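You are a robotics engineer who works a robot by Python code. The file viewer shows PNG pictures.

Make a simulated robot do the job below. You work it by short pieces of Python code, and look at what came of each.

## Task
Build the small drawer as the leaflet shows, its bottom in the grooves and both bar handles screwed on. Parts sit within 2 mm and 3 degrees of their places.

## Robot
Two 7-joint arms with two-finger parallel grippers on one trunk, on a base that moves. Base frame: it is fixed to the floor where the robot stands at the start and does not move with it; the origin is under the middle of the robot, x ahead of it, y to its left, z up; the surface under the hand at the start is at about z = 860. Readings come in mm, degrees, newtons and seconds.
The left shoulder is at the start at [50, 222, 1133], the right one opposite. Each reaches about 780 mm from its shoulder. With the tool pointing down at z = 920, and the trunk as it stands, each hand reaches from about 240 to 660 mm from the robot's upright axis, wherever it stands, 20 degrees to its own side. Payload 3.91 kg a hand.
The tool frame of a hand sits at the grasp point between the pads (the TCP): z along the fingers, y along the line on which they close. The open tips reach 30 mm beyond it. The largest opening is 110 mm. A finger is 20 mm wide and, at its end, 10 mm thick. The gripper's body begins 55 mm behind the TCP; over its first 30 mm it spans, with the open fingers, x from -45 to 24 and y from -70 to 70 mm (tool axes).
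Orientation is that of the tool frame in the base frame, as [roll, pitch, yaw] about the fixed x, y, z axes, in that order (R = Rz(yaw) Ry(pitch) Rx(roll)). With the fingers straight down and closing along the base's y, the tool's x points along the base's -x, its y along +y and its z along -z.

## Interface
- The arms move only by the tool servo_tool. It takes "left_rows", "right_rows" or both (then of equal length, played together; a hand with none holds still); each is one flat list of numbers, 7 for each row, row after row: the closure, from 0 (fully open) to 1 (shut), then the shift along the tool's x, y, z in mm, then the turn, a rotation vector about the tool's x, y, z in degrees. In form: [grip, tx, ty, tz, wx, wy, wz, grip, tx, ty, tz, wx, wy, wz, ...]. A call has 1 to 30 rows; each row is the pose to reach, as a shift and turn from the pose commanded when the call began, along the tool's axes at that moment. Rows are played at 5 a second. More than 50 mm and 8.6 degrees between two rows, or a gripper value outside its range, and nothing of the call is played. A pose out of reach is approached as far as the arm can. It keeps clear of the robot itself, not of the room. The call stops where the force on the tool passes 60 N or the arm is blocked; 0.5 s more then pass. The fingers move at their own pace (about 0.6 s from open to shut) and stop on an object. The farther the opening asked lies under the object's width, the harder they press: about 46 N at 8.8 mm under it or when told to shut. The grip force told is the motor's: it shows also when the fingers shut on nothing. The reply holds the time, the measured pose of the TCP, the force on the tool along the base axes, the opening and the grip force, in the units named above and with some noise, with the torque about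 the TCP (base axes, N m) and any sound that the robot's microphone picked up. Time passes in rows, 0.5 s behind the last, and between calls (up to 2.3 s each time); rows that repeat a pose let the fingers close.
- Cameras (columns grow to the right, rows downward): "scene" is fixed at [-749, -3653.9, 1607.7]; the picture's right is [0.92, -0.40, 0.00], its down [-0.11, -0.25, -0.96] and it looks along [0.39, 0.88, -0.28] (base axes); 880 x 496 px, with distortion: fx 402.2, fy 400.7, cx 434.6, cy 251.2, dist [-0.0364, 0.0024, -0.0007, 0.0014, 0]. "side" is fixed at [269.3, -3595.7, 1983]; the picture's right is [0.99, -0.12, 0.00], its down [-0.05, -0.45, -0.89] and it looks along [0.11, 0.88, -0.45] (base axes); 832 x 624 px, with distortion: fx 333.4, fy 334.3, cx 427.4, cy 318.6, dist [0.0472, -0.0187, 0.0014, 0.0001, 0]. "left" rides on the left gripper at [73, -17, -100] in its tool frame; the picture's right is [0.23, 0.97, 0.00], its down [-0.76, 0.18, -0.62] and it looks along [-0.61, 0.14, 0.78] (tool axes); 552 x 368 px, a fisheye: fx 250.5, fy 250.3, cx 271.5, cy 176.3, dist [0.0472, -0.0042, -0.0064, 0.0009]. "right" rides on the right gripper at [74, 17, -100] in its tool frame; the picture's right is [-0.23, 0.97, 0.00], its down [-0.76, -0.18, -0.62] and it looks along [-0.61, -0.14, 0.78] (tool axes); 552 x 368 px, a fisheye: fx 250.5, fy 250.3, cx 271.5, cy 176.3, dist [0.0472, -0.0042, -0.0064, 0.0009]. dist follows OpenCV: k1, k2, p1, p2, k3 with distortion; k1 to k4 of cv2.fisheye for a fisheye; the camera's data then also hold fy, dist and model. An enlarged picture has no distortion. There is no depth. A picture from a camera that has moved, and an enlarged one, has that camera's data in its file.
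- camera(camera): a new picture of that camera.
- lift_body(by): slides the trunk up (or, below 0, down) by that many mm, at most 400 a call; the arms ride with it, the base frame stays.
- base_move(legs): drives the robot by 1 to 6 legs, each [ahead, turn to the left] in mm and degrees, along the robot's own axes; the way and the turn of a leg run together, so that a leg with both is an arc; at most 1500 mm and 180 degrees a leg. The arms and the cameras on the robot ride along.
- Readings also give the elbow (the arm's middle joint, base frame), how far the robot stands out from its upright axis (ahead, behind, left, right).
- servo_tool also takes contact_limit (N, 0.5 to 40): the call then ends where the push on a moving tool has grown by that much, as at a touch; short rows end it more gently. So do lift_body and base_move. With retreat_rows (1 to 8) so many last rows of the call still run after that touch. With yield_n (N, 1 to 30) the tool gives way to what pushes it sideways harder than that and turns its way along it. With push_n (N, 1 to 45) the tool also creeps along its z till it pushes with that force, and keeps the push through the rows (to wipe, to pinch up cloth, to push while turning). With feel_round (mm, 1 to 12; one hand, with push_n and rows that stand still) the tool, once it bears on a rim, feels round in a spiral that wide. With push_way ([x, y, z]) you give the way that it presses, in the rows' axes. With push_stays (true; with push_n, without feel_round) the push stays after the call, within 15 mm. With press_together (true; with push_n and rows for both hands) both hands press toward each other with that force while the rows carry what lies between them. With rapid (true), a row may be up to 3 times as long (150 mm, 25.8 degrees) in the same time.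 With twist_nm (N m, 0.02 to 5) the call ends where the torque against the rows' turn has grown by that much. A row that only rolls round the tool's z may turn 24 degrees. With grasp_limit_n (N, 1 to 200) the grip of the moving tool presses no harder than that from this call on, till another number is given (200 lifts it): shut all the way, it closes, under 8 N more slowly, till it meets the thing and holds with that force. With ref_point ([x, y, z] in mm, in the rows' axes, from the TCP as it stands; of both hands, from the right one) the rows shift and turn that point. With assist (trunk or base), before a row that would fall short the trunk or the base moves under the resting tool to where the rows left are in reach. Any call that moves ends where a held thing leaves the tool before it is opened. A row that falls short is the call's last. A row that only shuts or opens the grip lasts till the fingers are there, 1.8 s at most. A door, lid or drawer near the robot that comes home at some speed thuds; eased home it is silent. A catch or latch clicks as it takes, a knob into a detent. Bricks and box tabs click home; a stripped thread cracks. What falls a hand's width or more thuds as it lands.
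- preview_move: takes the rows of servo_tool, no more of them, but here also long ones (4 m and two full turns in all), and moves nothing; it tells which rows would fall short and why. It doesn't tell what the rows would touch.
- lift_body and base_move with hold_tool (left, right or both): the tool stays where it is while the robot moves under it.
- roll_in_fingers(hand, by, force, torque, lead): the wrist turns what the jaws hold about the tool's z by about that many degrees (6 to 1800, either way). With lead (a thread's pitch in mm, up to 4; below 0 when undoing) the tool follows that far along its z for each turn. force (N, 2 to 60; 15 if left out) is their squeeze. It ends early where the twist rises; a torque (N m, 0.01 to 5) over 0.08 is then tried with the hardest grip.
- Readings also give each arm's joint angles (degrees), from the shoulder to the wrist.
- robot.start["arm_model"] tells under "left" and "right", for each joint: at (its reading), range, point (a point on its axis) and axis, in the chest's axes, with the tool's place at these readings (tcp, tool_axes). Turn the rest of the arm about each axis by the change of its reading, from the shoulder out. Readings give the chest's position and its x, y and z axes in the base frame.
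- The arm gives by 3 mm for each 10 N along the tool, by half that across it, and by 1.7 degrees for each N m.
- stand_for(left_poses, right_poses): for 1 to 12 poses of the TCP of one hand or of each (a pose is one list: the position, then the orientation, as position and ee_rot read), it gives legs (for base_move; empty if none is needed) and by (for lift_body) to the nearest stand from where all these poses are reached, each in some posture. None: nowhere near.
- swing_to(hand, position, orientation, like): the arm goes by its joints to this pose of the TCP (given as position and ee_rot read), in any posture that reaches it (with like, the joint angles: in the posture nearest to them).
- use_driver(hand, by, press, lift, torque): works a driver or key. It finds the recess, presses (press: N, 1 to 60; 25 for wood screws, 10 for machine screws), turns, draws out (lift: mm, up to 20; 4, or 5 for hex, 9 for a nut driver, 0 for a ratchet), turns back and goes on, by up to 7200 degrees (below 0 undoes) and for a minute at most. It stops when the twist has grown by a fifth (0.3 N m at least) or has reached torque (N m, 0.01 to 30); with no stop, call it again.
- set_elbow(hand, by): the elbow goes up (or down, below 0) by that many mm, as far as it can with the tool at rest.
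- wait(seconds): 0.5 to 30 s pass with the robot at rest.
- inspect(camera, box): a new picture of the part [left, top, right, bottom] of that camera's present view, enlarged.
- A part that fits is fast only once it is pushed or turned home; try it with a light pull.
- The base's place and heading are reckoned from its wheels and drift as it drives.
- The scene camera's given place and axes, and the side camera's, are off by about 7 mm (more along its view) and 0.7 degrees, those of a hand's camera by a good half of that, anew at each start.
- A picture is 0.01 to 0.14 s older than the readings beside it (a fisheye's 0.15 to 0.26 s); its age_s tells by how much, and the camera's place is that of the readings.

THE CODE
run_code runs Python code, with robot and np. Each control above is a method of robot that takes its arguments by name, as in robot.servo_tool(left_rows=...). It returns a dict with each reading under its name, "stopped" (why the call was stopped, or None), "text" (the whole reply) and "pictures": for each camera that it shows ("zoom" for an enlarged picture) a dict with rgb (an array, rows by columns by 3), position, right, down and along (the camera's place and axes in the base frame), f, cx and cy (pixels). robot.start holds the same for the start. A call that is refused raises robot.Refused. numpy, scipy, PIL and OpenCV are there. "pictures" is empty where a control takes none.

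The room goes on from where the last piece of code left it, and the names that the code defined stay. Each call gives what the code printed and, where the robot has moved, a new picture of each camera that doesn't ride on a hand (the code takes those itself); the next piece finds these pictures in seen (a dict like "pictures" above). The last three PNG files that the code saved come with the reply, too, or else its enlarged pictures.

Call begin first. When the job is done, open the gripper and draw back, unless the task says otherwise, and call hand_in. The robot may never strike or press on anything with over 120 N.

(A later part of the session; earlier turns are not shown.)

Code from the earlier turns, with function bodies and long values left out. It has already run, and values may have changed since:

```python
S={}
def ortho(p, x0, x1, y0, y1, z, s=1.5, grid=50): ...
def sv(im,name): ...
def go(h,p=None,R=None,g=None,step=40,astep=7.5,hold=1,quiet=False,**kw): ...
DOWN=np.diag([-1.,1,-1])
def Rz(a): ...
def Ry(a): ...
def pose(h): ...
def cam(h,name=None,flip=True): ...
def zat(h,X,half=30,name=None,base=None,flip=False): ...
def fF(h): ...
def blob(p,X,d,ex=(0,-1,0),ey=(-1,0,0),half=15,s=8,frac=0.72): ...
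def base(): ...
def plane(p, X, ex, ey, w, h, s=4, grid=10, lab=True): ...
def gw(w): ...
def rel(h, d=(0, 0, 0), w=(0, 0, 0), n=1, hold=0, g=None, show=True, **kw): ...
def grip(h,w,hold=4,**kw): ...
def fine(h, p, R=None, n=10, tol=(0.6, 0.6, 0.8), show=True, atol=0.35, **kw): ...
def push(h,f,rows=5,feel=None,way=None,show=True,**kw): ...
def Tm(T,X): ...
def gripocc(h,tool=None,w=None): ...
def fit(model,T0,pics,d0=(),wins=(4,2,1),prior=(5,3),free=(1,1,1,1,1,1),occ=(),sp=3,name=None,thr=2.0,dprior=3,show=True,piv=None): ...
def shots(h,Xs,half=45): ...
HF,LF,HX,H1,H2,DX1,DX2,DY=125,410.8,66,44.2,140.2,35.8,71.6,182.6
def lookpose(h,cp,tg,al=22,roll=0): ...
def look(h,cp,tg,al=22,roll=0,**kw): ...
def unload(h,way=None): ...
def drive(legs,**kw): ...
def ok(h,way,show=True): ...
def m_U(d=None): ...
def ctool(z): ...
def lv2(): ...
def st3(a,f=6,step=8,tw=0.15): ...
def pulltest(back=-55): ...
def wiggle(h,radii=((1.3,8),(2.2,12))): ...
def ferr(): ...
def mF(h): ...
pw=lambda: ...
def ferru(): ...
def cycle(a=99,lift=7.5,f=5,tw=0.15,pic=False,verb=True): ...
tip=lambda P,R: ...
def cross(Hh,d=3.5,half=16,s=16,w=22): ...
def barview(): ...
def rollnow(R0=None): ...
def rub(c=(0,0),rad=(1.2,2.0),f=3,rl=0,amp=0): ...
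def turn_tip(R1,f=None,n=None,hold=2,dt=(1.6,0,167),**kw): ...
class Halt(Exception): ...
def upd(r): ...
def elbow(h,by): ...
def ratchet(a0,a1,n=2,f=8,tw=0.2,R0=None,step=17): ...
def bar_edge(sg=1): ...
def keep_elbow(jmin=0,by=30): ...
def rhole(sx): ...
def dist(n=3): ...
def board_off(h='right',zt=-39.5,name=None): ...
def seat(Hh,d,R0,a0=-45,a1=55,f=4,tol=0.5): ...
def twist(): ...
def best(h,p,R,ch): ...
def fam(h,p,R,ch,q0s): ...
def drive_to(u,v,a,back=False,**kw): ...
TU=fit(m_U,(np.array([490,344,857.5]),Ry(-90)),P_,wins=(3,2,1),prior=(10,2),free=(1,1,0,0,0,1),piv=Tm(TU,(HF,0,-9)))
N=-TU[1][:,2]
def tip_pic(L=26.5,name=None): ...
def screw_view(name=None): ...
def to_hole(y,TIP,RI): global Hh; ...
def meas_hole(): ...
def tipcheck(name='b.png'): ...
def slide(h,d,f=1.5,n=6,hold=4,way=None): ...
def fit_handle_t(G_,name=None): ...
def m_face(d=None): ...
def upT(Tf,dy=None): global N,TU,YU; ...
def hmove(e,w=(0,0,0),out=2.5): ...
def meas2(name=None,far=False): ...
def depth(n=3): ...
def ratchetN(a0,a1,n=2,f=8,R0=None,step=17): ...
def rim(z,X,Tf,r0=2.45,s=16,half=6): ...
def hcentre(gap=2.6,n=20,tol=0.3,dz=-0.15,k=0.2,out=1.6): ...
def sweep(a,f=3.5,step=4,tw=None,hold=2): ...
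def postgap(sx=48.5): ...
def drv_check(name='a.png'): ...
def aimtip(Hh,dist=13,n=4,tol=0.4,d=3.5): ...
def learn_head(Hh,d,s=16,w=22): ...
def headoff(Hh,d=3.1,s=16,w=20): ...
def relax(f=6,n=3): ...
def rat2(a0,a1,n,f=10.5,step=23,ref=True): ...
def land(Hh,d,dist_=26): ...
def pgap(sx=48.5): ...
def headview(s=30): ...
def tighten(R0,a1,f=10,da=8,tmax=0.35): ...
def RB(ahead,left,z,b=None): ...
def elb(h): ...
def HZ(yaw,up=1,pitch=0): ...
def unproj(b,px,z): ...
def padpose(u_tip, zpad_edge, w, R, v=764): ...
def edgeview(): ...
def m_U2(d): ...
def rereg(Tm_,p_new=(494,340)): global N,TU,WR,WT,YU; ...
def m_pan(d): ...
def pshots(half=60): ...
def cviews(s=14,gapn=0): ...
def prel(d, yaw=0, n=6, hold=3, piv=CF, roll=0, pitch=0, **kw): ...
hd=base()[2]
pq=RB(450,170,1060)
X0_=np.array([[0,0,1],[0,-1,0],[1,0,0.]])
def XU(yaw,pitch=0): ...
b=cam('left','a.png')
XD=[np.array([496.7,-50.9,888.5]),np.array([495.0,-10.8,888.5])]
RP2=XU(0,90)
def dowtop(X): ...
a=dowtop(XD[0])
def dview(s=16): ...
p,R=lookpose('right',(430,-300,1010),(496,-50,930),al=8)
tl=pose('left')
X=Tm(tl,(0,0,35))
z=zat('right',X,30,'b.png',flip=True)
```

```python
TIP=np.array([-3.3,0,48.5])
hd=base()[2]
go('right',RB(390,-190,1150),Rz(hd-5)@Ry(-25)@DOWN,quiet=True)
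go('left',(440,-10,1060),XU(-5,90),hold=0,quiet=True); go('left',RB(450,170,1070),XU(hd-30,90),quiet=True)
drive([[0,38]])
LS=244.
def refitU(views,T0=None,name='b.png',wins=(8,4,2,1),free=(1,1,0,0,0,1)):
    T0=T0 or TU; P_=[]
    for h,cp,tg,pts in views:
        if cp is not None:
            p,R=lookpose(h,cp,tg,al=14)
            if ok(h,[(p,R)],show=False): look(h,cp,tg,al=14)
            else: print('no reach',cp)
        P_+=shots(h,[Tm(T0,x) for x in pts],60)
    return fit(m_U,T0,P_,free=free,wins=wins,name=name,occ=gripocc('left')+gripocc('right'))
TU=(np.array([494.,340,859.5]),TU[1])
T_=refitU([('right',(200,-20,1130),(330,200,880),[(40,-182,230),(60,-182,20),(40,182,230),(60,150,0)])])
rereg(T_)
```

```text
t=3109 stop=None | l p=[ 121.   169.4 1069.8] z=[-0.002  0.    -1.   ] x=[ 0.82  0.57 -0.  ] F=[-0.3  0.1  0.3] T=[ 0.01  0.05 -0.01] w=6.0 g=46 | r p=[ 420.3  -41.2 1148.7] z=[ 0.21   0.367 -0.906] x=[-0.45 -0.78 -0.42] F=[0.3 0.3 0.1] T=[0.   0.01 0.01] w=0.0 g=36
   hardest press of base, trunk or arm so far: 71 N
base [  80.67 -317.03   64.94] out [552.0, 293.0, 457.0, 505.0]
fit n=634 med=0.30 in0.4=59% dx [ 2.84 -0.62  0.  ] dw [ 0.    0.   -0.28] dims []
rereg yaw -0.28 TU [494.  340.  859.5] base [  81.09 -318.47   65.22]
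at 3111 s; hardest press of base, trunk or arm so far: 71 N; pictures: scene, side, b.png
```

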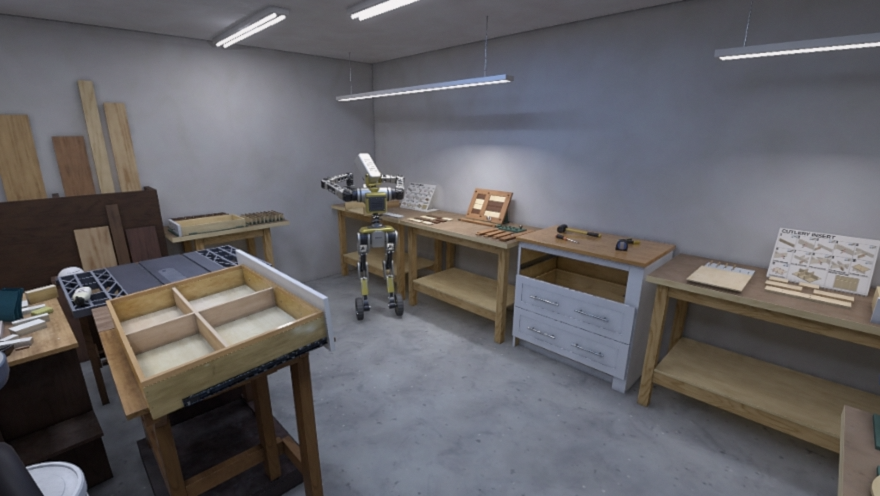

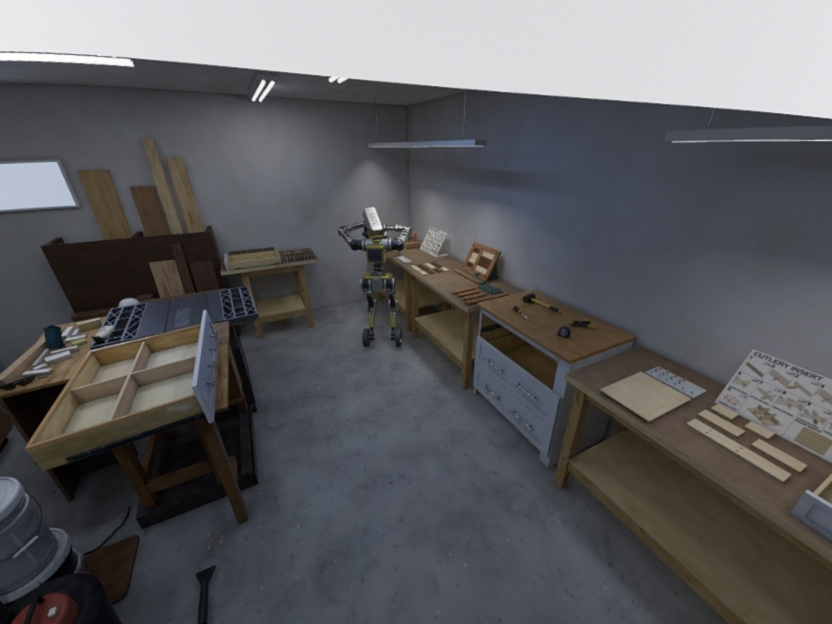

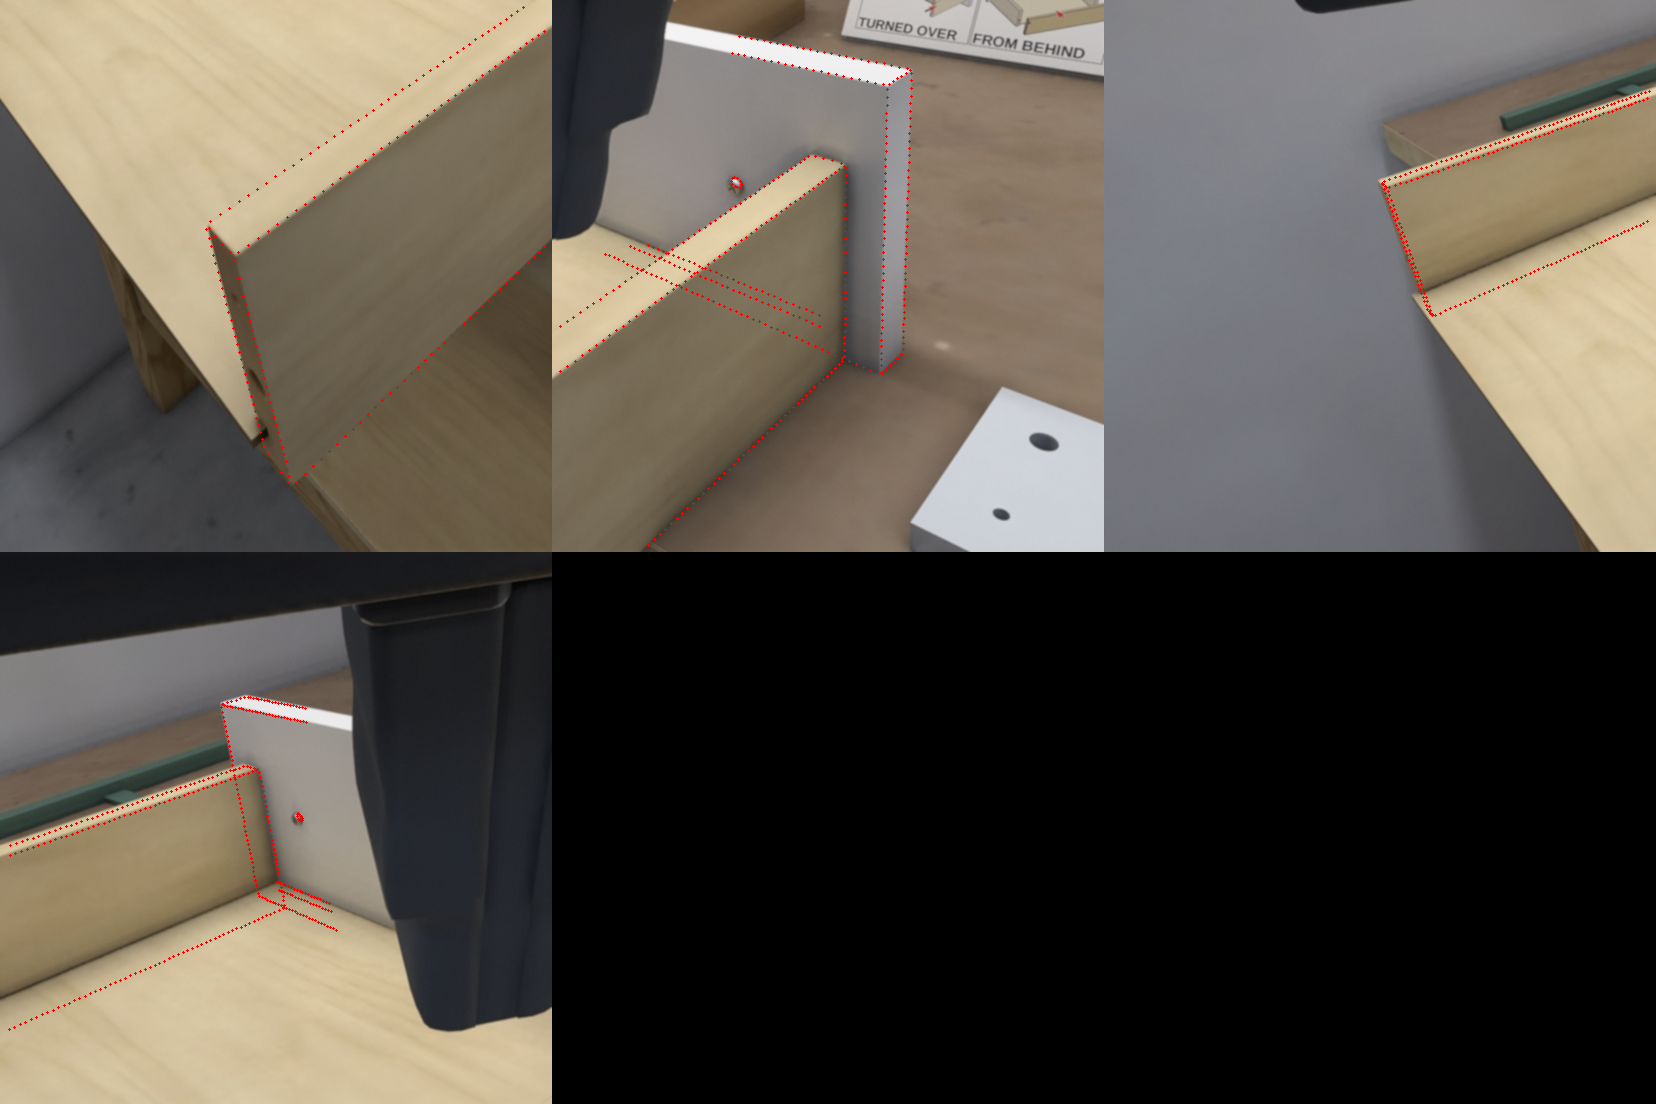

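```python
def hrear(sg,x=35.7): return Tm(TU,(x,sg*DY,LS))
RI=XU(0,0); Hd=hrear(-1); pl=Hd-N*25-RI@TIP
w=[(np.array([90,165,990.]),XU(15,50)),(np.array([120,160,905.]),XU(0,10)),(pl,RI)]
if ok('left',w):
    for q in w[:-1]: go('left',*q,hold=0,quiet=True)
    go('left',*w[-1],hold=2); print(S['left_joint angles'],elb('left'))
pr=Tm(TU,(55,-DY,185)); w=[(pr+[0,0,110],Rz(0)@DOWN),(pr,DOWN)]
if ok('right',w):
    go('right',*w[0],g=gw(44),hold=1,quiet=True); fine('right',pr+[0,0,75],DOWN,tol=(2,0.8,2),n=4); print(S['right_joint angles'])
b=cam('right','a.png'); z=zat('right',Tm(TU,(89,-DY,200)),70,base=b); sv(ortho(z,230,330,120,195,949,8,5),'b.png')
```

```text
every row is in reach
t=3115 stop=None | l p=[176.6 155.1 896.7] z=[ 1.    -0.003 -0.009] x=[ 0.01 -0.    1.  ] F=[ 0.9 -0.9  0.2] T=[0.   0.   0.02] w=6.0 g=46
   hardest press of base, trunk or arm so far: 71 N
[30.1, 51.7, -54.9, 97.7, -15.5, 28.9, -112.6] [-258.   15.  964.]
every row is in reach
tries 3 t=3120 stop=None | r p=[307.8 157.3 990.4] z=[-0.002  0.005 -1.   ] x=[-1.  0.  0.] F=[-0.1  0.2  0.4] T=[-0.02 -0.    0.01] w=44.5 g=0
   hardest press of base, trunk or arm so far: 71 N
[93.2, 6.1, -84.9, 62.1, -89.9, 96.1, -58.8]
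at 3120 s; hardest press of base, trunk or arm so far: 71 N; pictures: scene, side, a.png, b.png
```

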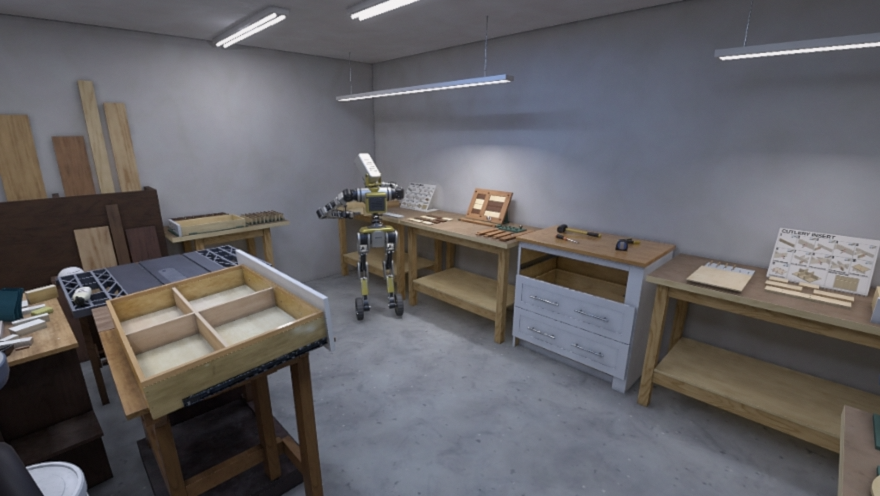

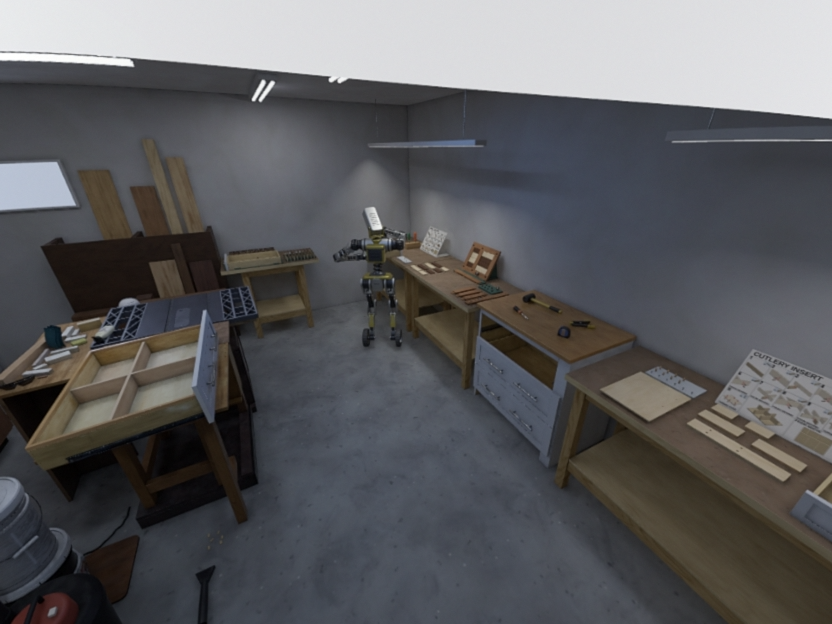

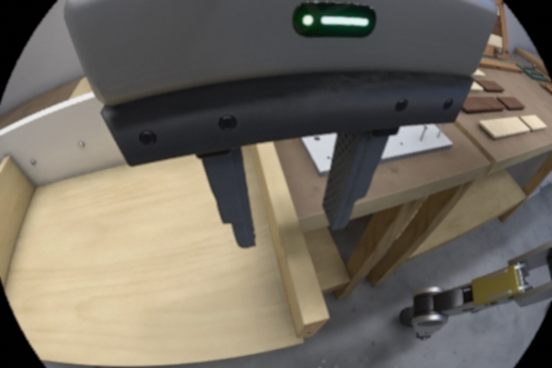

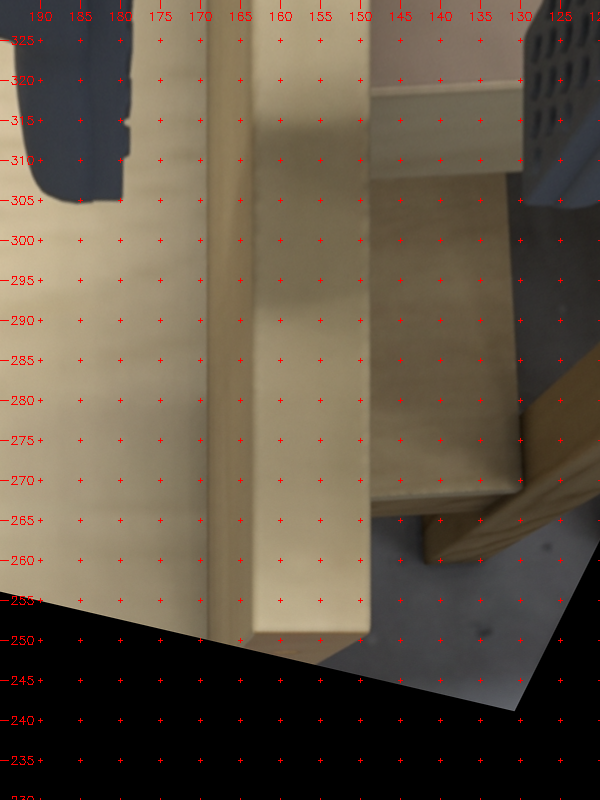

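```python
go('right',(296,156.3,960),DOWN,hold=0,quiet=True); fine('right',(296,156.3,915),DOWN,tol=(2,0.7,1.5),n=4,show=False); grip('right',0,hold=4)
def hole_off(Hd,d=8.0,T=None,s=16):
    T=TIP if T is None else T
    b=cam('left'); tl=ctool(b); z=zat('left',Hd,24,base=b); Y,dd,im=blob(z,Hd,d,ex=(0,-1,0),ey=(0,0,-1),half=12,s=s)
    hole_off.im=np.ascontiguousarray(im)
    if Y is None: print('no hole'); return None
    e=Y-Tm(tl,T); print('hole',np.round(Y,1),'d %.1f'%dd,'hole-tip',np.round(e,2)); hole_off.Y=Y; return e
def rtop(s=12):
    b=cam('right'); tl=ctool(b); X=Hd+[-6,0,0]; z=zat('right',X,45,base=b); return plane(z,X,(0,-1,0),(-1,0,0),32,32,s,2)
Hd=np.array([251,156.3,895.5]); e=hole_off(Hd); sv(np.hstack([hole_off.im,rtop()]),'a.png'); cam('left','b.png')
```

```text
t=3123 stop=None | r p=[296.4 156.5 913.8] z=[ 0.002  0.    -1.   ] x=[-1. -0. -0.] F=[-0.7 -4.2  0.9] T=[-0.08  0.   -0.01] w=14.7 g=46
   hardest press of base, trunk or arm so far: 71 N
hole [251.  156.6 895.3] d 8.4 hole-tip [27.06  2.29  2.22]
at 3123 s; hardest press of base, trunk or arm so far: 71 N; pictures: scene, side, a.png, b.png
```

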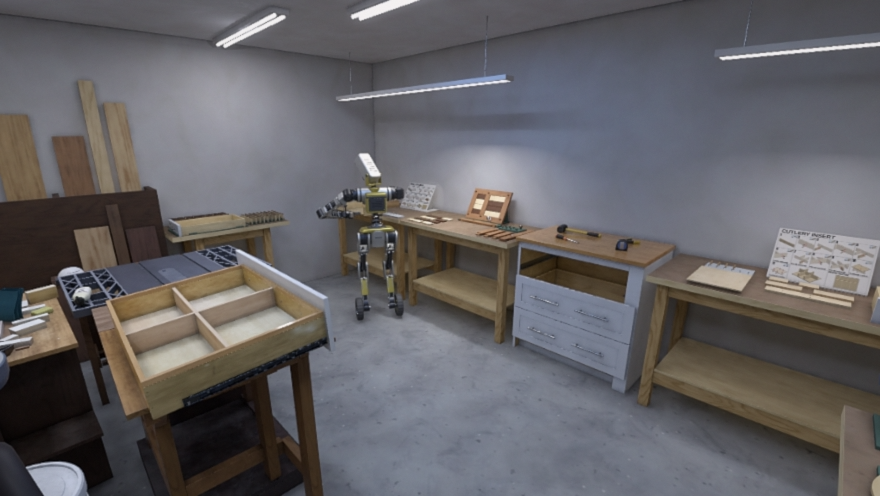

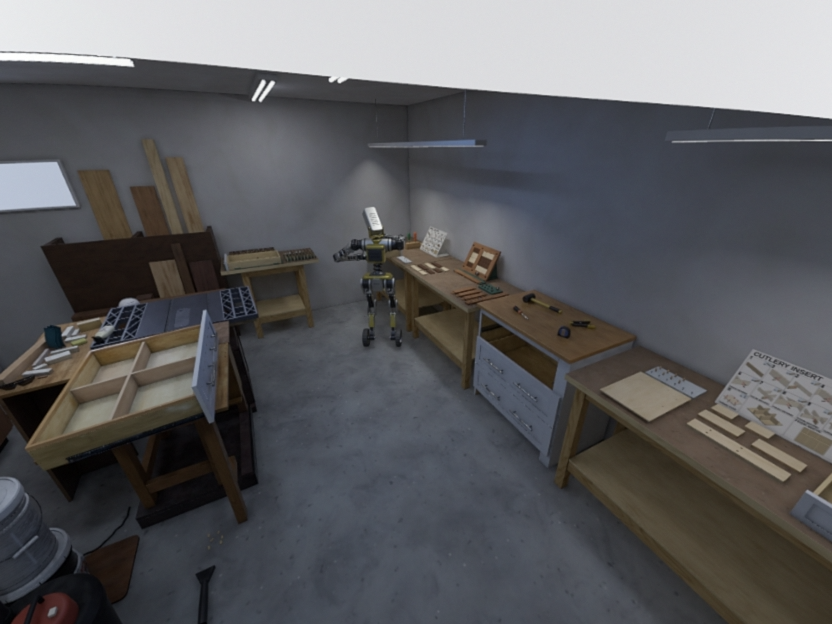

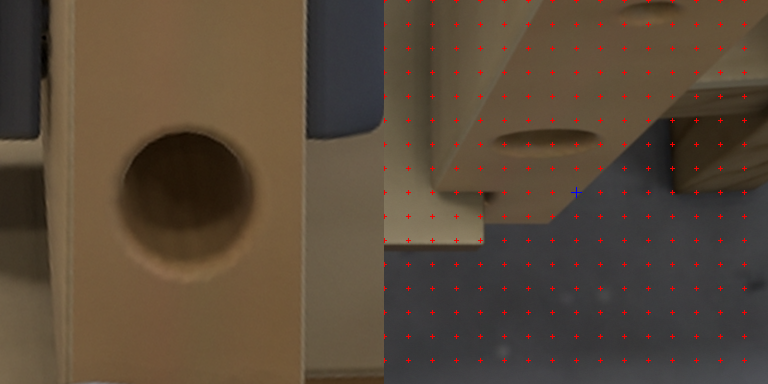

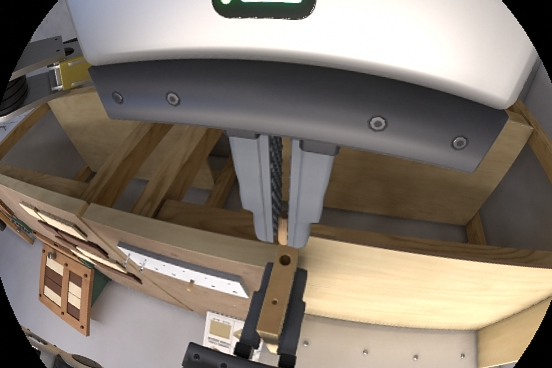

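```python
rel('left',(e[0]-14,e[1],e[2]-0.5),n=3,hold=3,show=False); e=hole_off(Hd); a=np.hstack([hole_off.im,rtop()])
rel('left',(e[0]-4,0.7*e[1],0.7*(e[2]-0.5)),n=3,hold=3,show=False)
def ltop(s=16):
    b=cam('left'); tl=ctool(b); X=Tm(tl,TIP); X[0]=Hd[0]; z=zat('left',X,24,base=b); print('tip u %.1f'%Tm(tl,TIP)[0]); return plane(z,X,(0,-1,0),(0,0,-1),24,24,s,2)
sv(np.vstack([a,np.hstack([ltop(),rtop()])]),'a.png')
```

```text
no hole
Traceback (most recent call last):
  File "code373", line 2, in <module>
    rel('left',(e[0]-4,0.7*e[1],0.7*(e[2]-0.5)),n=3,hold=3,show=False)
                ~^^^
TypeError: 'NoneType' object is not subscriptable
at 3124 s; hardest press of base, trunk or arm so far: 71 N; pictures: scene, side, 5869_zoom.png, 5871_zoom.png
```

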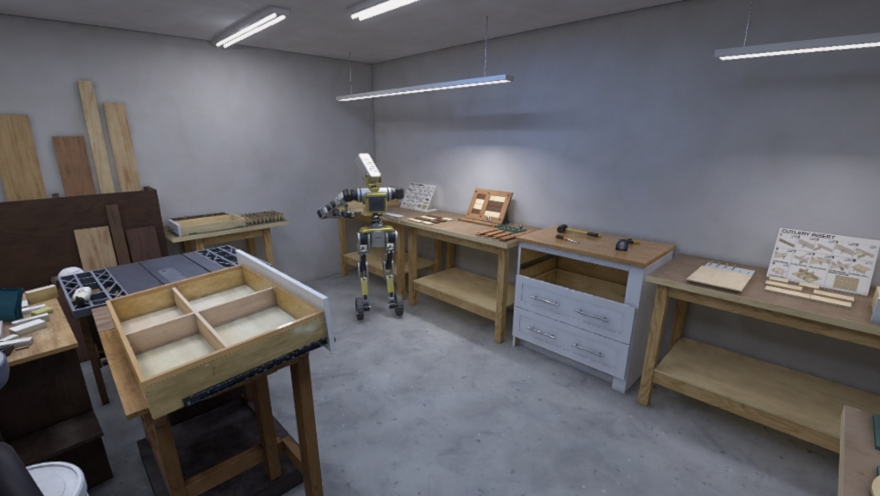

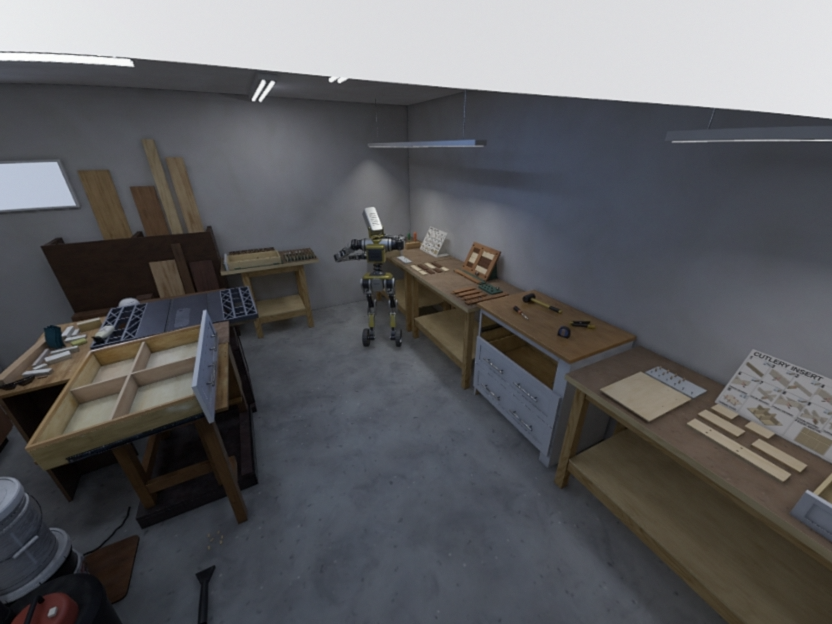

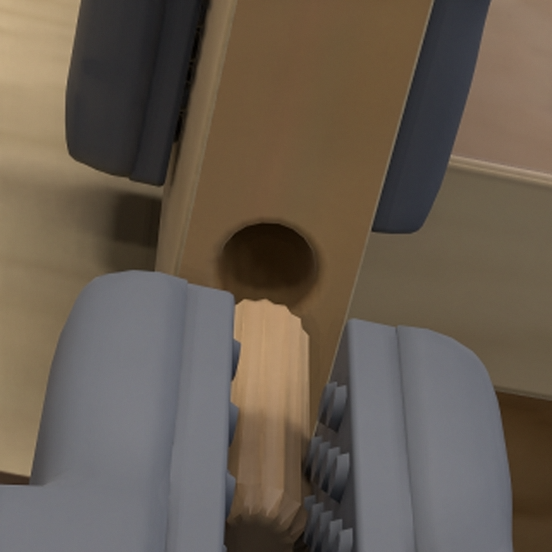

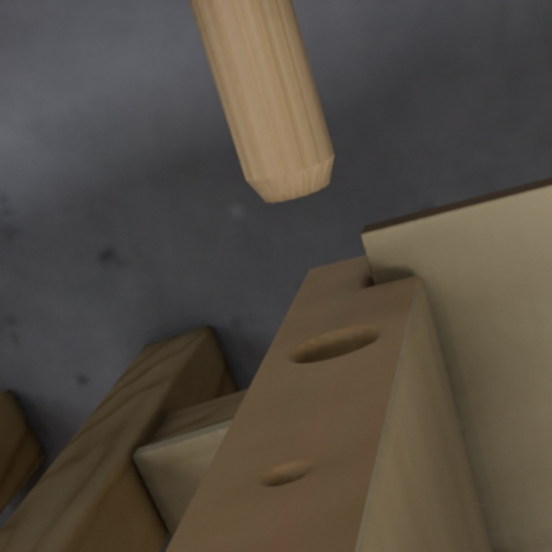

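```python
def ltop(s=16):
    b=cam('left'); tl=ctool(b); X=Tm(tl,TIP); print('tip',X); X[0]=Hd[0]; z=zat('left',X,24,base=b); return plane(z,X,(0,-1,0),(0,0,-1),24,24,s,2)
def rtop(s=12):
    b=cam('right'); X=Hd+[-8,0,0]; z=zat('right',X,45,base=b); return plane(z,X,(0,-1,0),(-1,0,0),32,32,s,2)
sv(np.hstack([ltop(),rtop()]),'a.png')
```

```text
tip [238.09 157.05 896.9 ]
at 3124 s; hardest press of base, trunk or arm so far: 71 N; pictures: a.png
```

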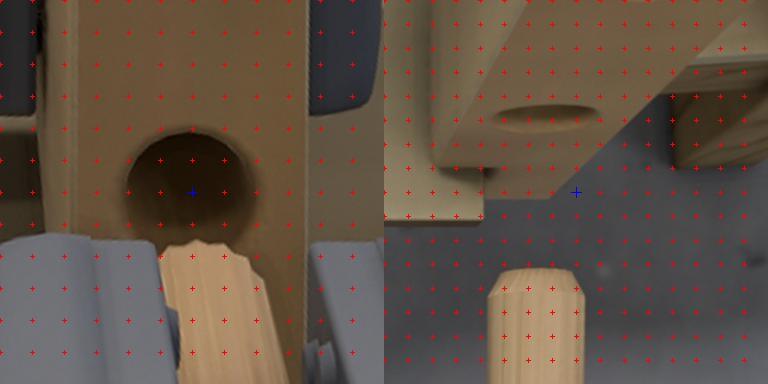

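```python
rel('left',(10,-0.5,-0.6),n=3,hold=3,show=False); a=np.hstack([ltop(),rtop()]); u0=pose('left')[0][0]
push('left',8,rows=10,way=N); print('in',pose('left')[0][0]-u0, fF('right'))
sv(np.vstack([a,np.hstack([ltop(),rtop()])]),'a.png')
```

```text
tip [249.19 156.84 895.23]
t=3128 stop=None | l p=[210.  156.3 898.6] z=[ 1.    -0.003 -0.01 ] x=[ 0.01 -0.    1.  ] F=[-7.  -1.7 -1.7] T=[-0.02 -0.04 -0.01] w=6.0 g=46
   hardest press of base, trunk or arm so far: 71 N
in 10.223567987063916 [3.3  0.36 0.2 ]
tip [258.44 157.1  895.31]
at 3128 s; hardest press of base, trunk or arm so far: 71 N; pictures: scene, side, a.png
```

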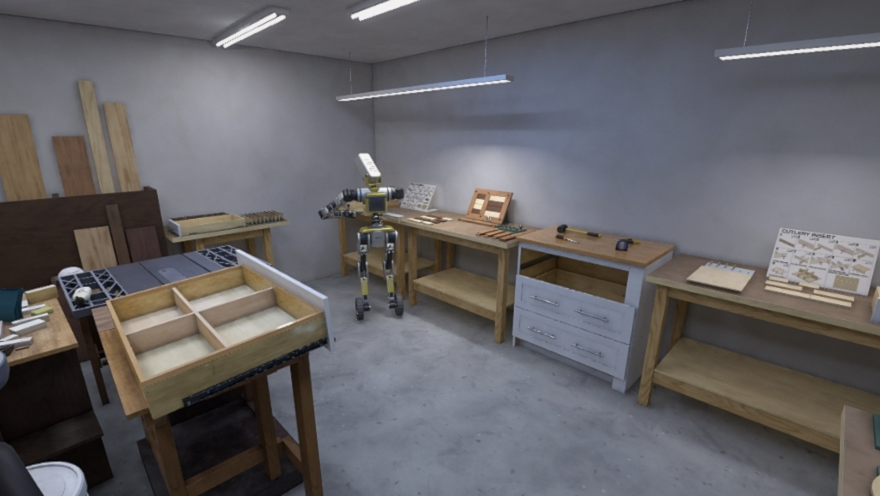

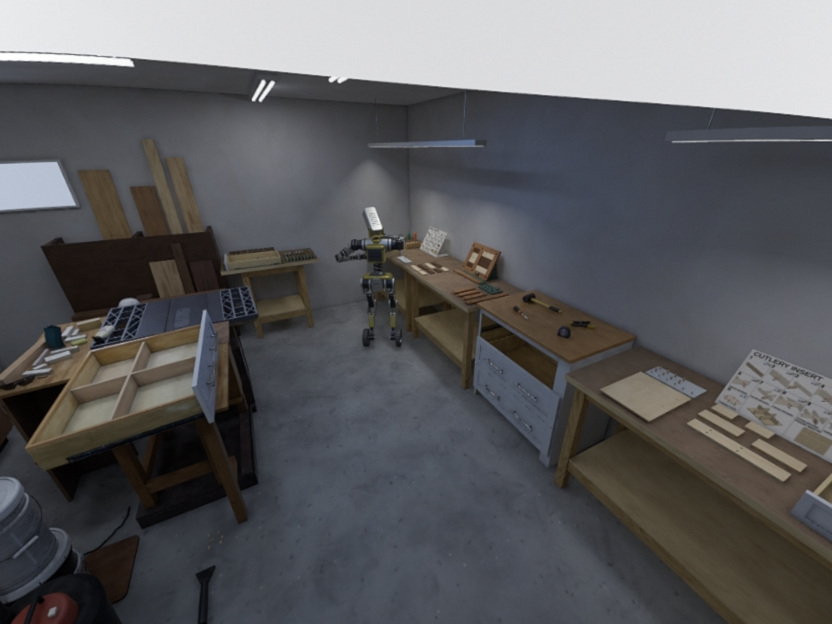

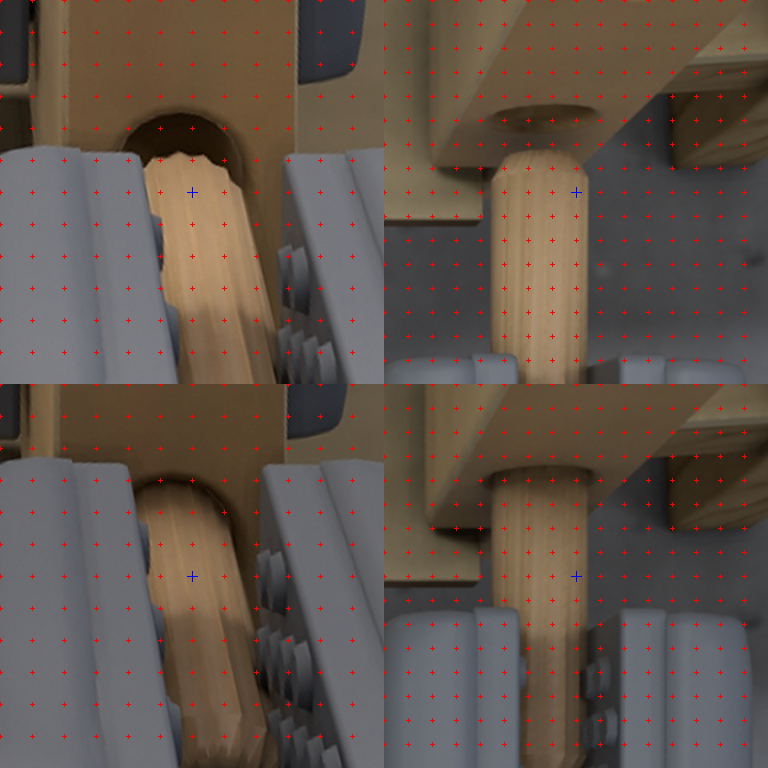

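```python
push('left',13,rows=8,way=N); a=rtop(); unload('left',way=N)
grip('left',24,hold=4,show=False); p0=pose('left')[0]
rel('left',(-26,0,0),n=4,hold=1,show=False); grip('left',0,hold=4,show=False)
rel('left',(0,0,-3.0),n=1,hold=2,show=False)
def rtop2(s=12):
    b=cam('right'); X=Hd+[-11,0,0]; z=zat('right',X,50,base=b); return plane(z,X,(0,-1,0),(-1,0,0),32,40,s,2)
b_=rtop2()
r=rel('left',(14,0,0),n=7,contact_limit=3)
push('left',15,rows=6,way=N); c=rtop2(); print(fF('right'),pose('right')[0])
sv(np.hstack([b_,c]),'a.png')
```

```text
t=3130 stop=None | l p=[213.4 158.1 898. ] z=[ 1.    -0.001 -0.012] x=[0.01 0.   1.  ] F=[-11.4  -3.2  -0.9] T=[ 0.02 -0.03 -0.05] w=6.0 g=46
   hardest press of base, trunk or arm so far: 71 N
t=3139 stop=w 7 (left hand): the force on the tool changed by as much as was asked | l p=[197.7 157.2 895.4] z=[ 1.    -0.003 -0.009] x=[0.01 0.   1.  ] F=[-0.6 -0.7 -0.4] T=[0.02 0.03 0.02] w=0.1 g=34
   hardest press of base, trunk or arm so far: 71 N
t=3140 stop=None | l p=[203.  157.9 895.1] z=[ 1.    -0.007 -0.01 ] x=[0.01 0.   1.  ] F=[-13.4  -2.    1.6] T=[-0.   -0.05 -0.11] w=0.1 g=34
   hardest press of base, trunk or arm so far: 71 N
[ 7.6   0.57 -0.3 ] [299.82 158.25 915.5 ]
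at 3141 s; hardest press of base, trunk or arm so far: 71 N; pictures: scene, side, a.png
```

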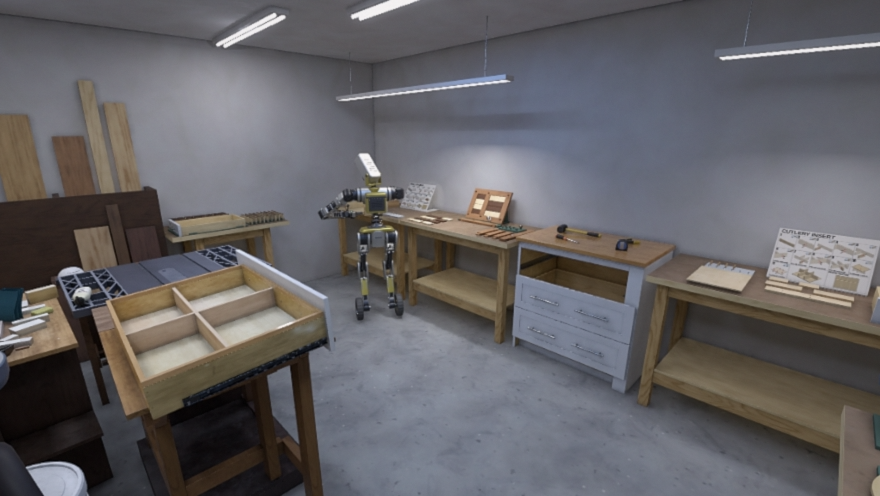

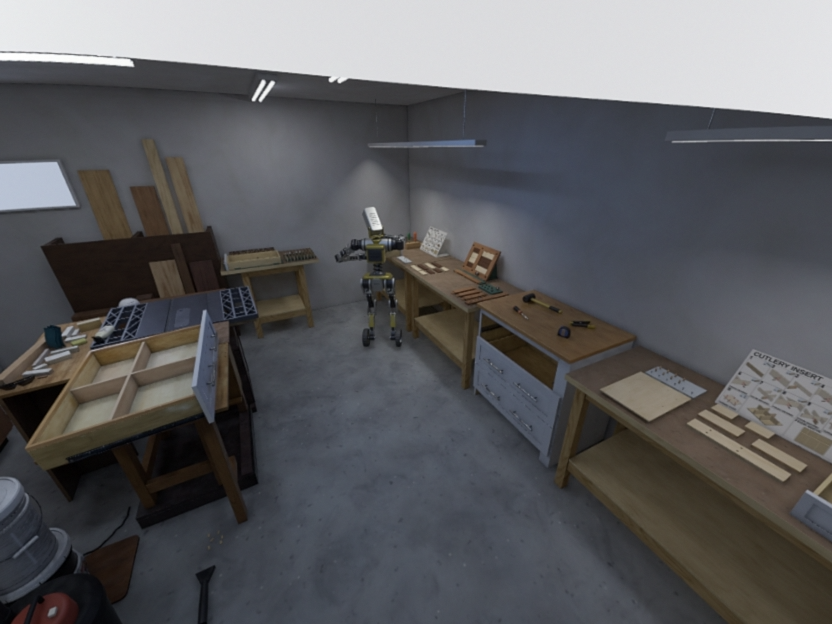

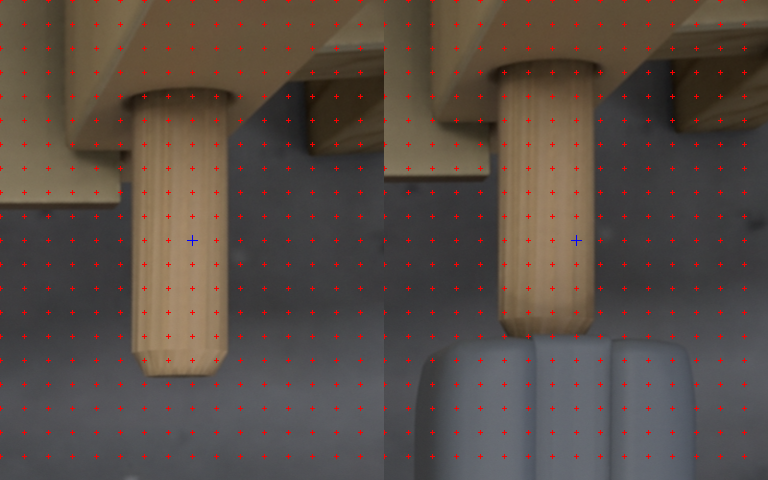

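```python
push('left',28,rows=8,way=N); a=rtop2(); print(fF('right'),pose('right')[0])
push('left',40,rows=8,way=N); b_=rtop2(); print(fF('right'),pose('right')[0])
unload('left',way=N); rel('left',(-12,0,0),n=2,hold=2); c=rtop2()
sv(np.hstack([a,b_,c]),'a.png')
```

```text
t=3142 stop=None | l p=[212.4 157.7 896.2] z=[ 1.    -0.003 -0.01 ] x=[0.01 0.   1.  ] F=[-24.1  -2.5   2.4] T=[-0.04 -0.1  -0.12] w=0.1 g=34
   hardest press of base, trunk or arm so far: 71 N
[17.39  3.14  0.8 ] [307.4  158.72 914.9 ]
t=3144 stop=None | l p=[224.2 158.9 895. ] z=[ 1.    -0.005 -0.014] x=[0.01 0.   1.  ] F=[-36.6  -5.    3.9] T=[-0.03 -0.14 -0.13] w=0.1 g=34
   hardest press of base, trunk or arm so far: 71 N
[28.89  3.6  -0.2 ] [312.66 158.67 914.7 ]
t=3147 stop=None | l p=[202.9 158.  895. ] z=[ 1.    -0.003 -0.012] x=[0.01 0.   1.  ] F=[-0.3  0.1 -0.4] T=[-0.01 -0.04 -0.02] w=0.1 g=34
   hardest press of base, trunk or arm so far: 71 N
at 3147 s; hardest press of base, trunk or arm so far: 71 N; pictures: scene, side, a.png
```

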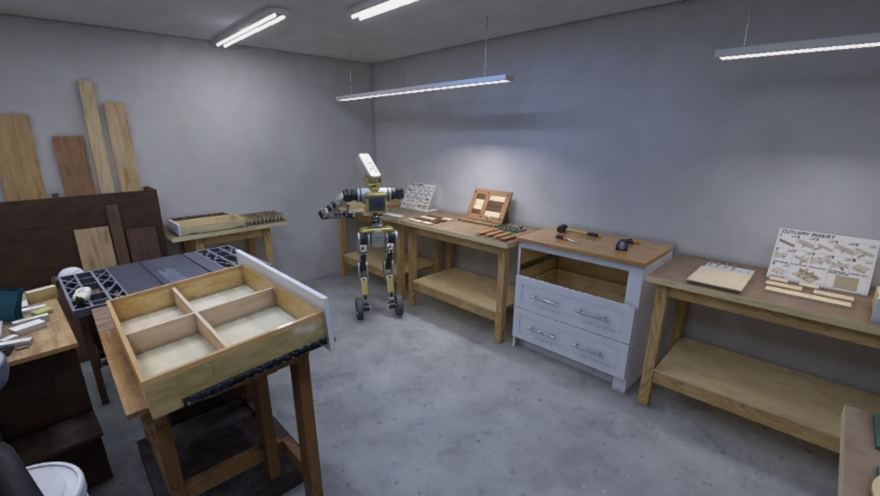

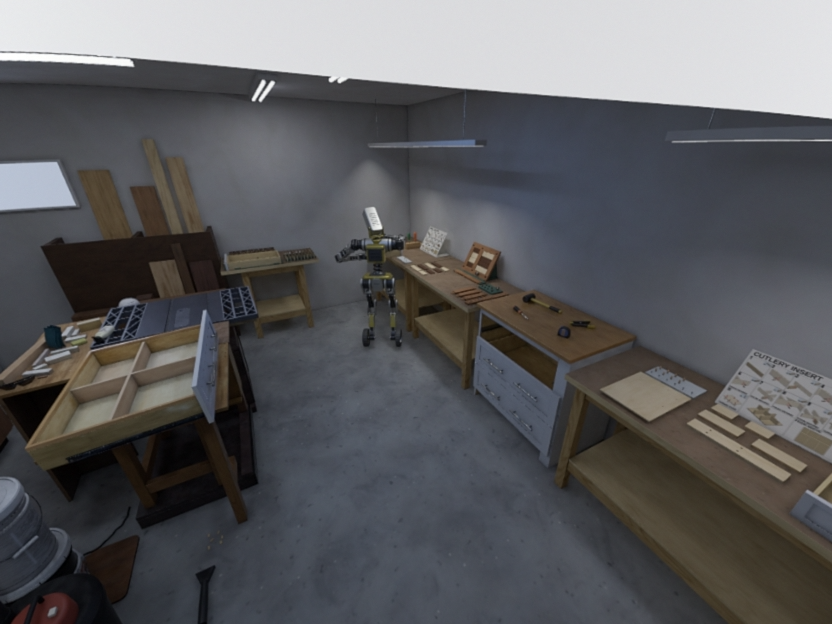

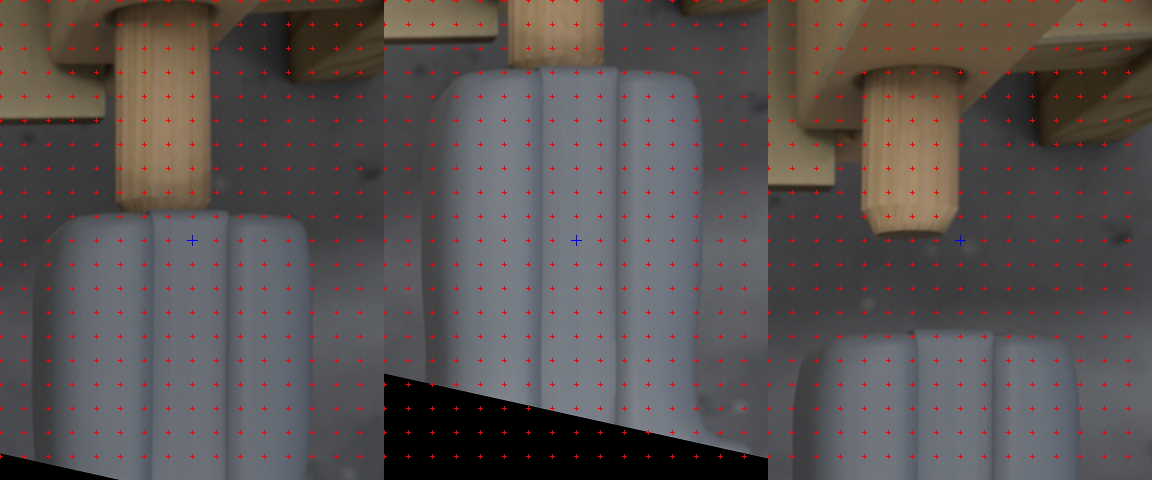

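```python
def rtop3(s=14):
    b=cam('right'); tl=ctool(b); X=Tm(tl,(54,0,19.5)); z=zat('right',X,50,base=b); return plane(z,X,tl[1][:,1]*-1,tl[1][:,0],28,34,s,2)
a=rtop3()
r=rel('left',(13,0.8,0),n=6,contact_limit=3,show=False)
push('left',45,rows=14,way=N); b_=rtop3(); print(fF('right'),pose('right')[0])
unload('left',way=N); rel('left',(-12,0,0),n=2,hold=2); c=rtop3(); print(pose('right')[0])
sv(np.hstack([a,b_,c]),'a.png')
```

```text
t=3149 stop=w 6 (left hand): the force on the tool changed by as much as was asked | l p=[211.5 158.7 895.9] z=[ 1.    -0.005 -0.01 ] x=[0.01 0.   1.  ] F=[0.1 0.6 0.2] T=[ 0.02  0.01 -0.01] w=0.1 g=34
   hardest press of base, trunk or arm so far: 71 N
t=3152 stop=None | l p=[232.5 158.5 895.1] z=[ 1.    -0.007 -0.01 ] x=[ 0.01 -0.    1.  ] F=[-41.1  -7.6   6.3] T=[-0.03 -0.18 -0.17] w=0.1 g=35
   hardest press of base, trunk or arm so far: 71 N
[33.45  8.29  0.5 ] [318.03 160.96 914.6 ]
t=3154 stop=None | l p=[211.7 158.2 896.2] z=[ 1.    -0.005 -0.012] x=[0.01 0.   1.  ] F=[-1.   0.5 -0.1] T=[-0.01 -0.01 -0.02] w=0.1 g=34
   hardest press of base, trunk or arm so far: 71 N
[302.46 159.62 914.6 ]
at 3154 s; hardest press of base, trunk or arm so far: 71 N; pictures: scene, side, a.png
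```

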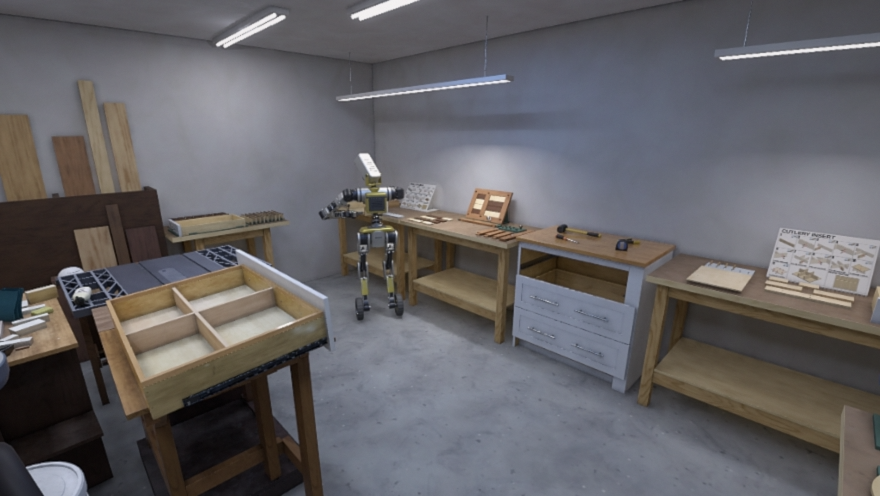

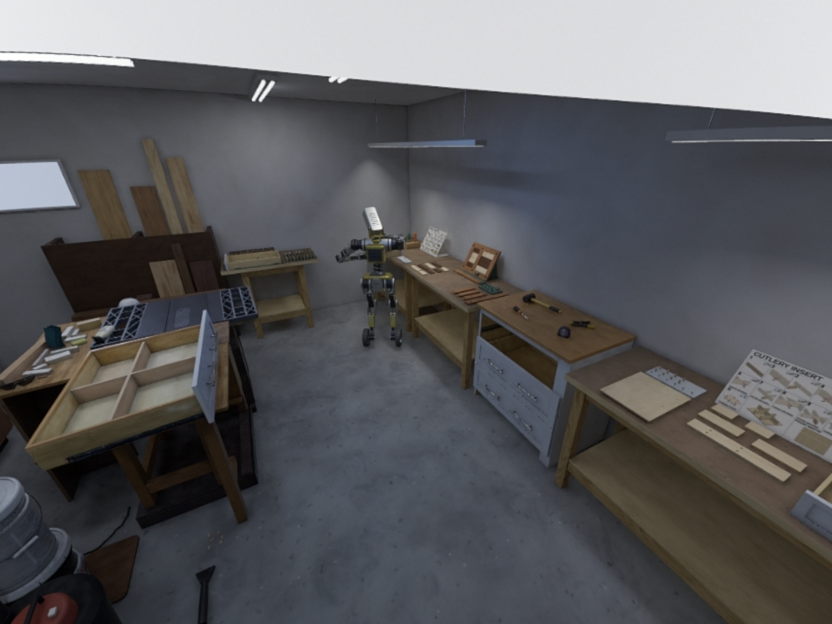

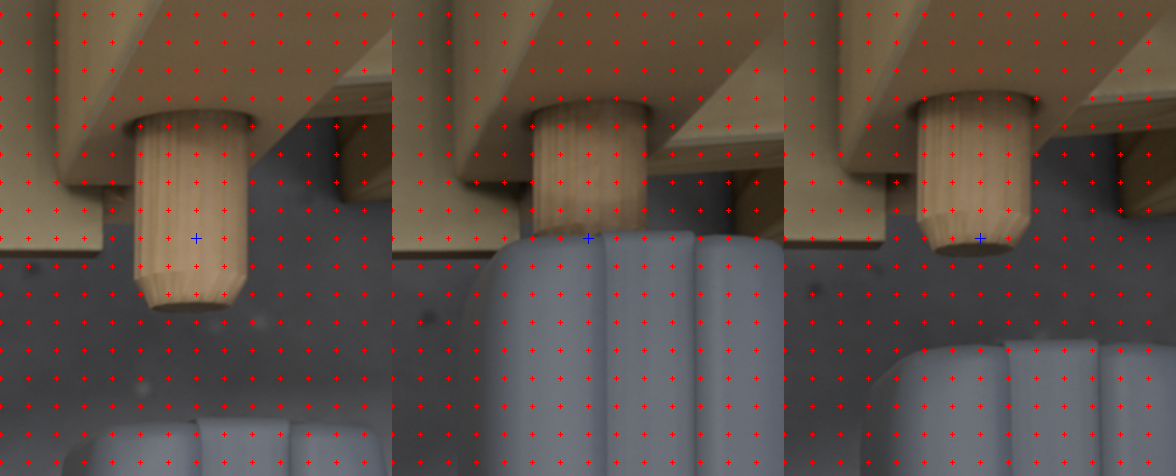

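```python
rel('left',(-50,0,0),n=3,show=False)
grip('right',44,hold=4,show=False); rel('right',(0,0,90),n=4,show=False)
hd=base()[2]; go('right',RB(390,-190,1150),Rz(hd-20)@Ry(-25)@DOWN,g=1.0,quiet=True)
pq=RB(450,170,1070); w=[(np.array([110,165,990.]),XU(15,45)),(pq,XU(hd-30,90))]
if ok('left',w):
    go('left',*w[0],hold=0,quiet=True); go('left',*w[1],g=gw(26),quiet=True); print(S['left_joint angles'])
    drive([[0,-39]])
    go('left',(470,-15,985),RP2,hold=3,quiet=True)
    b=cam('left','a.png'); z=zat('left',np.array([490,-20,880.]),60,base=b); sv(ortho(z,460,530,-60,40,888.5,8,10),'b.png')
```

```text
every row is in reach
[122.9, 37.5, -110.4, 95.4, -64.5, 88.6, 23.2]
t=3167 stop=None | l p=[ 414.2   29.2 1070.1] z=[-0. -0. -1.] x=[ 1.   -0.08  0.  ] F=[ 0.8 -0.3  0.2] T=[-0.02 -0.   -0.02] w=26.0 g=0 | r p=[ 510.1 -321.7 1148.9] z=[ 0.424  0.041 -0.905] x=[-0.9  -0.08 -0.43] F=[0.9 1.2 0.3] T=[0.02 0.01 0.  ] w=0.1 g=36
   hardest press of base, trunk or arm so far: 71 N
base [  79.04 -314.1    25.32] out [546.0, 293.0, 460.0, 489.0]
at 3168 s; hardest press of base, trunk or arm so far: 71 N; pictures: scene, side, a.png, b.png
```

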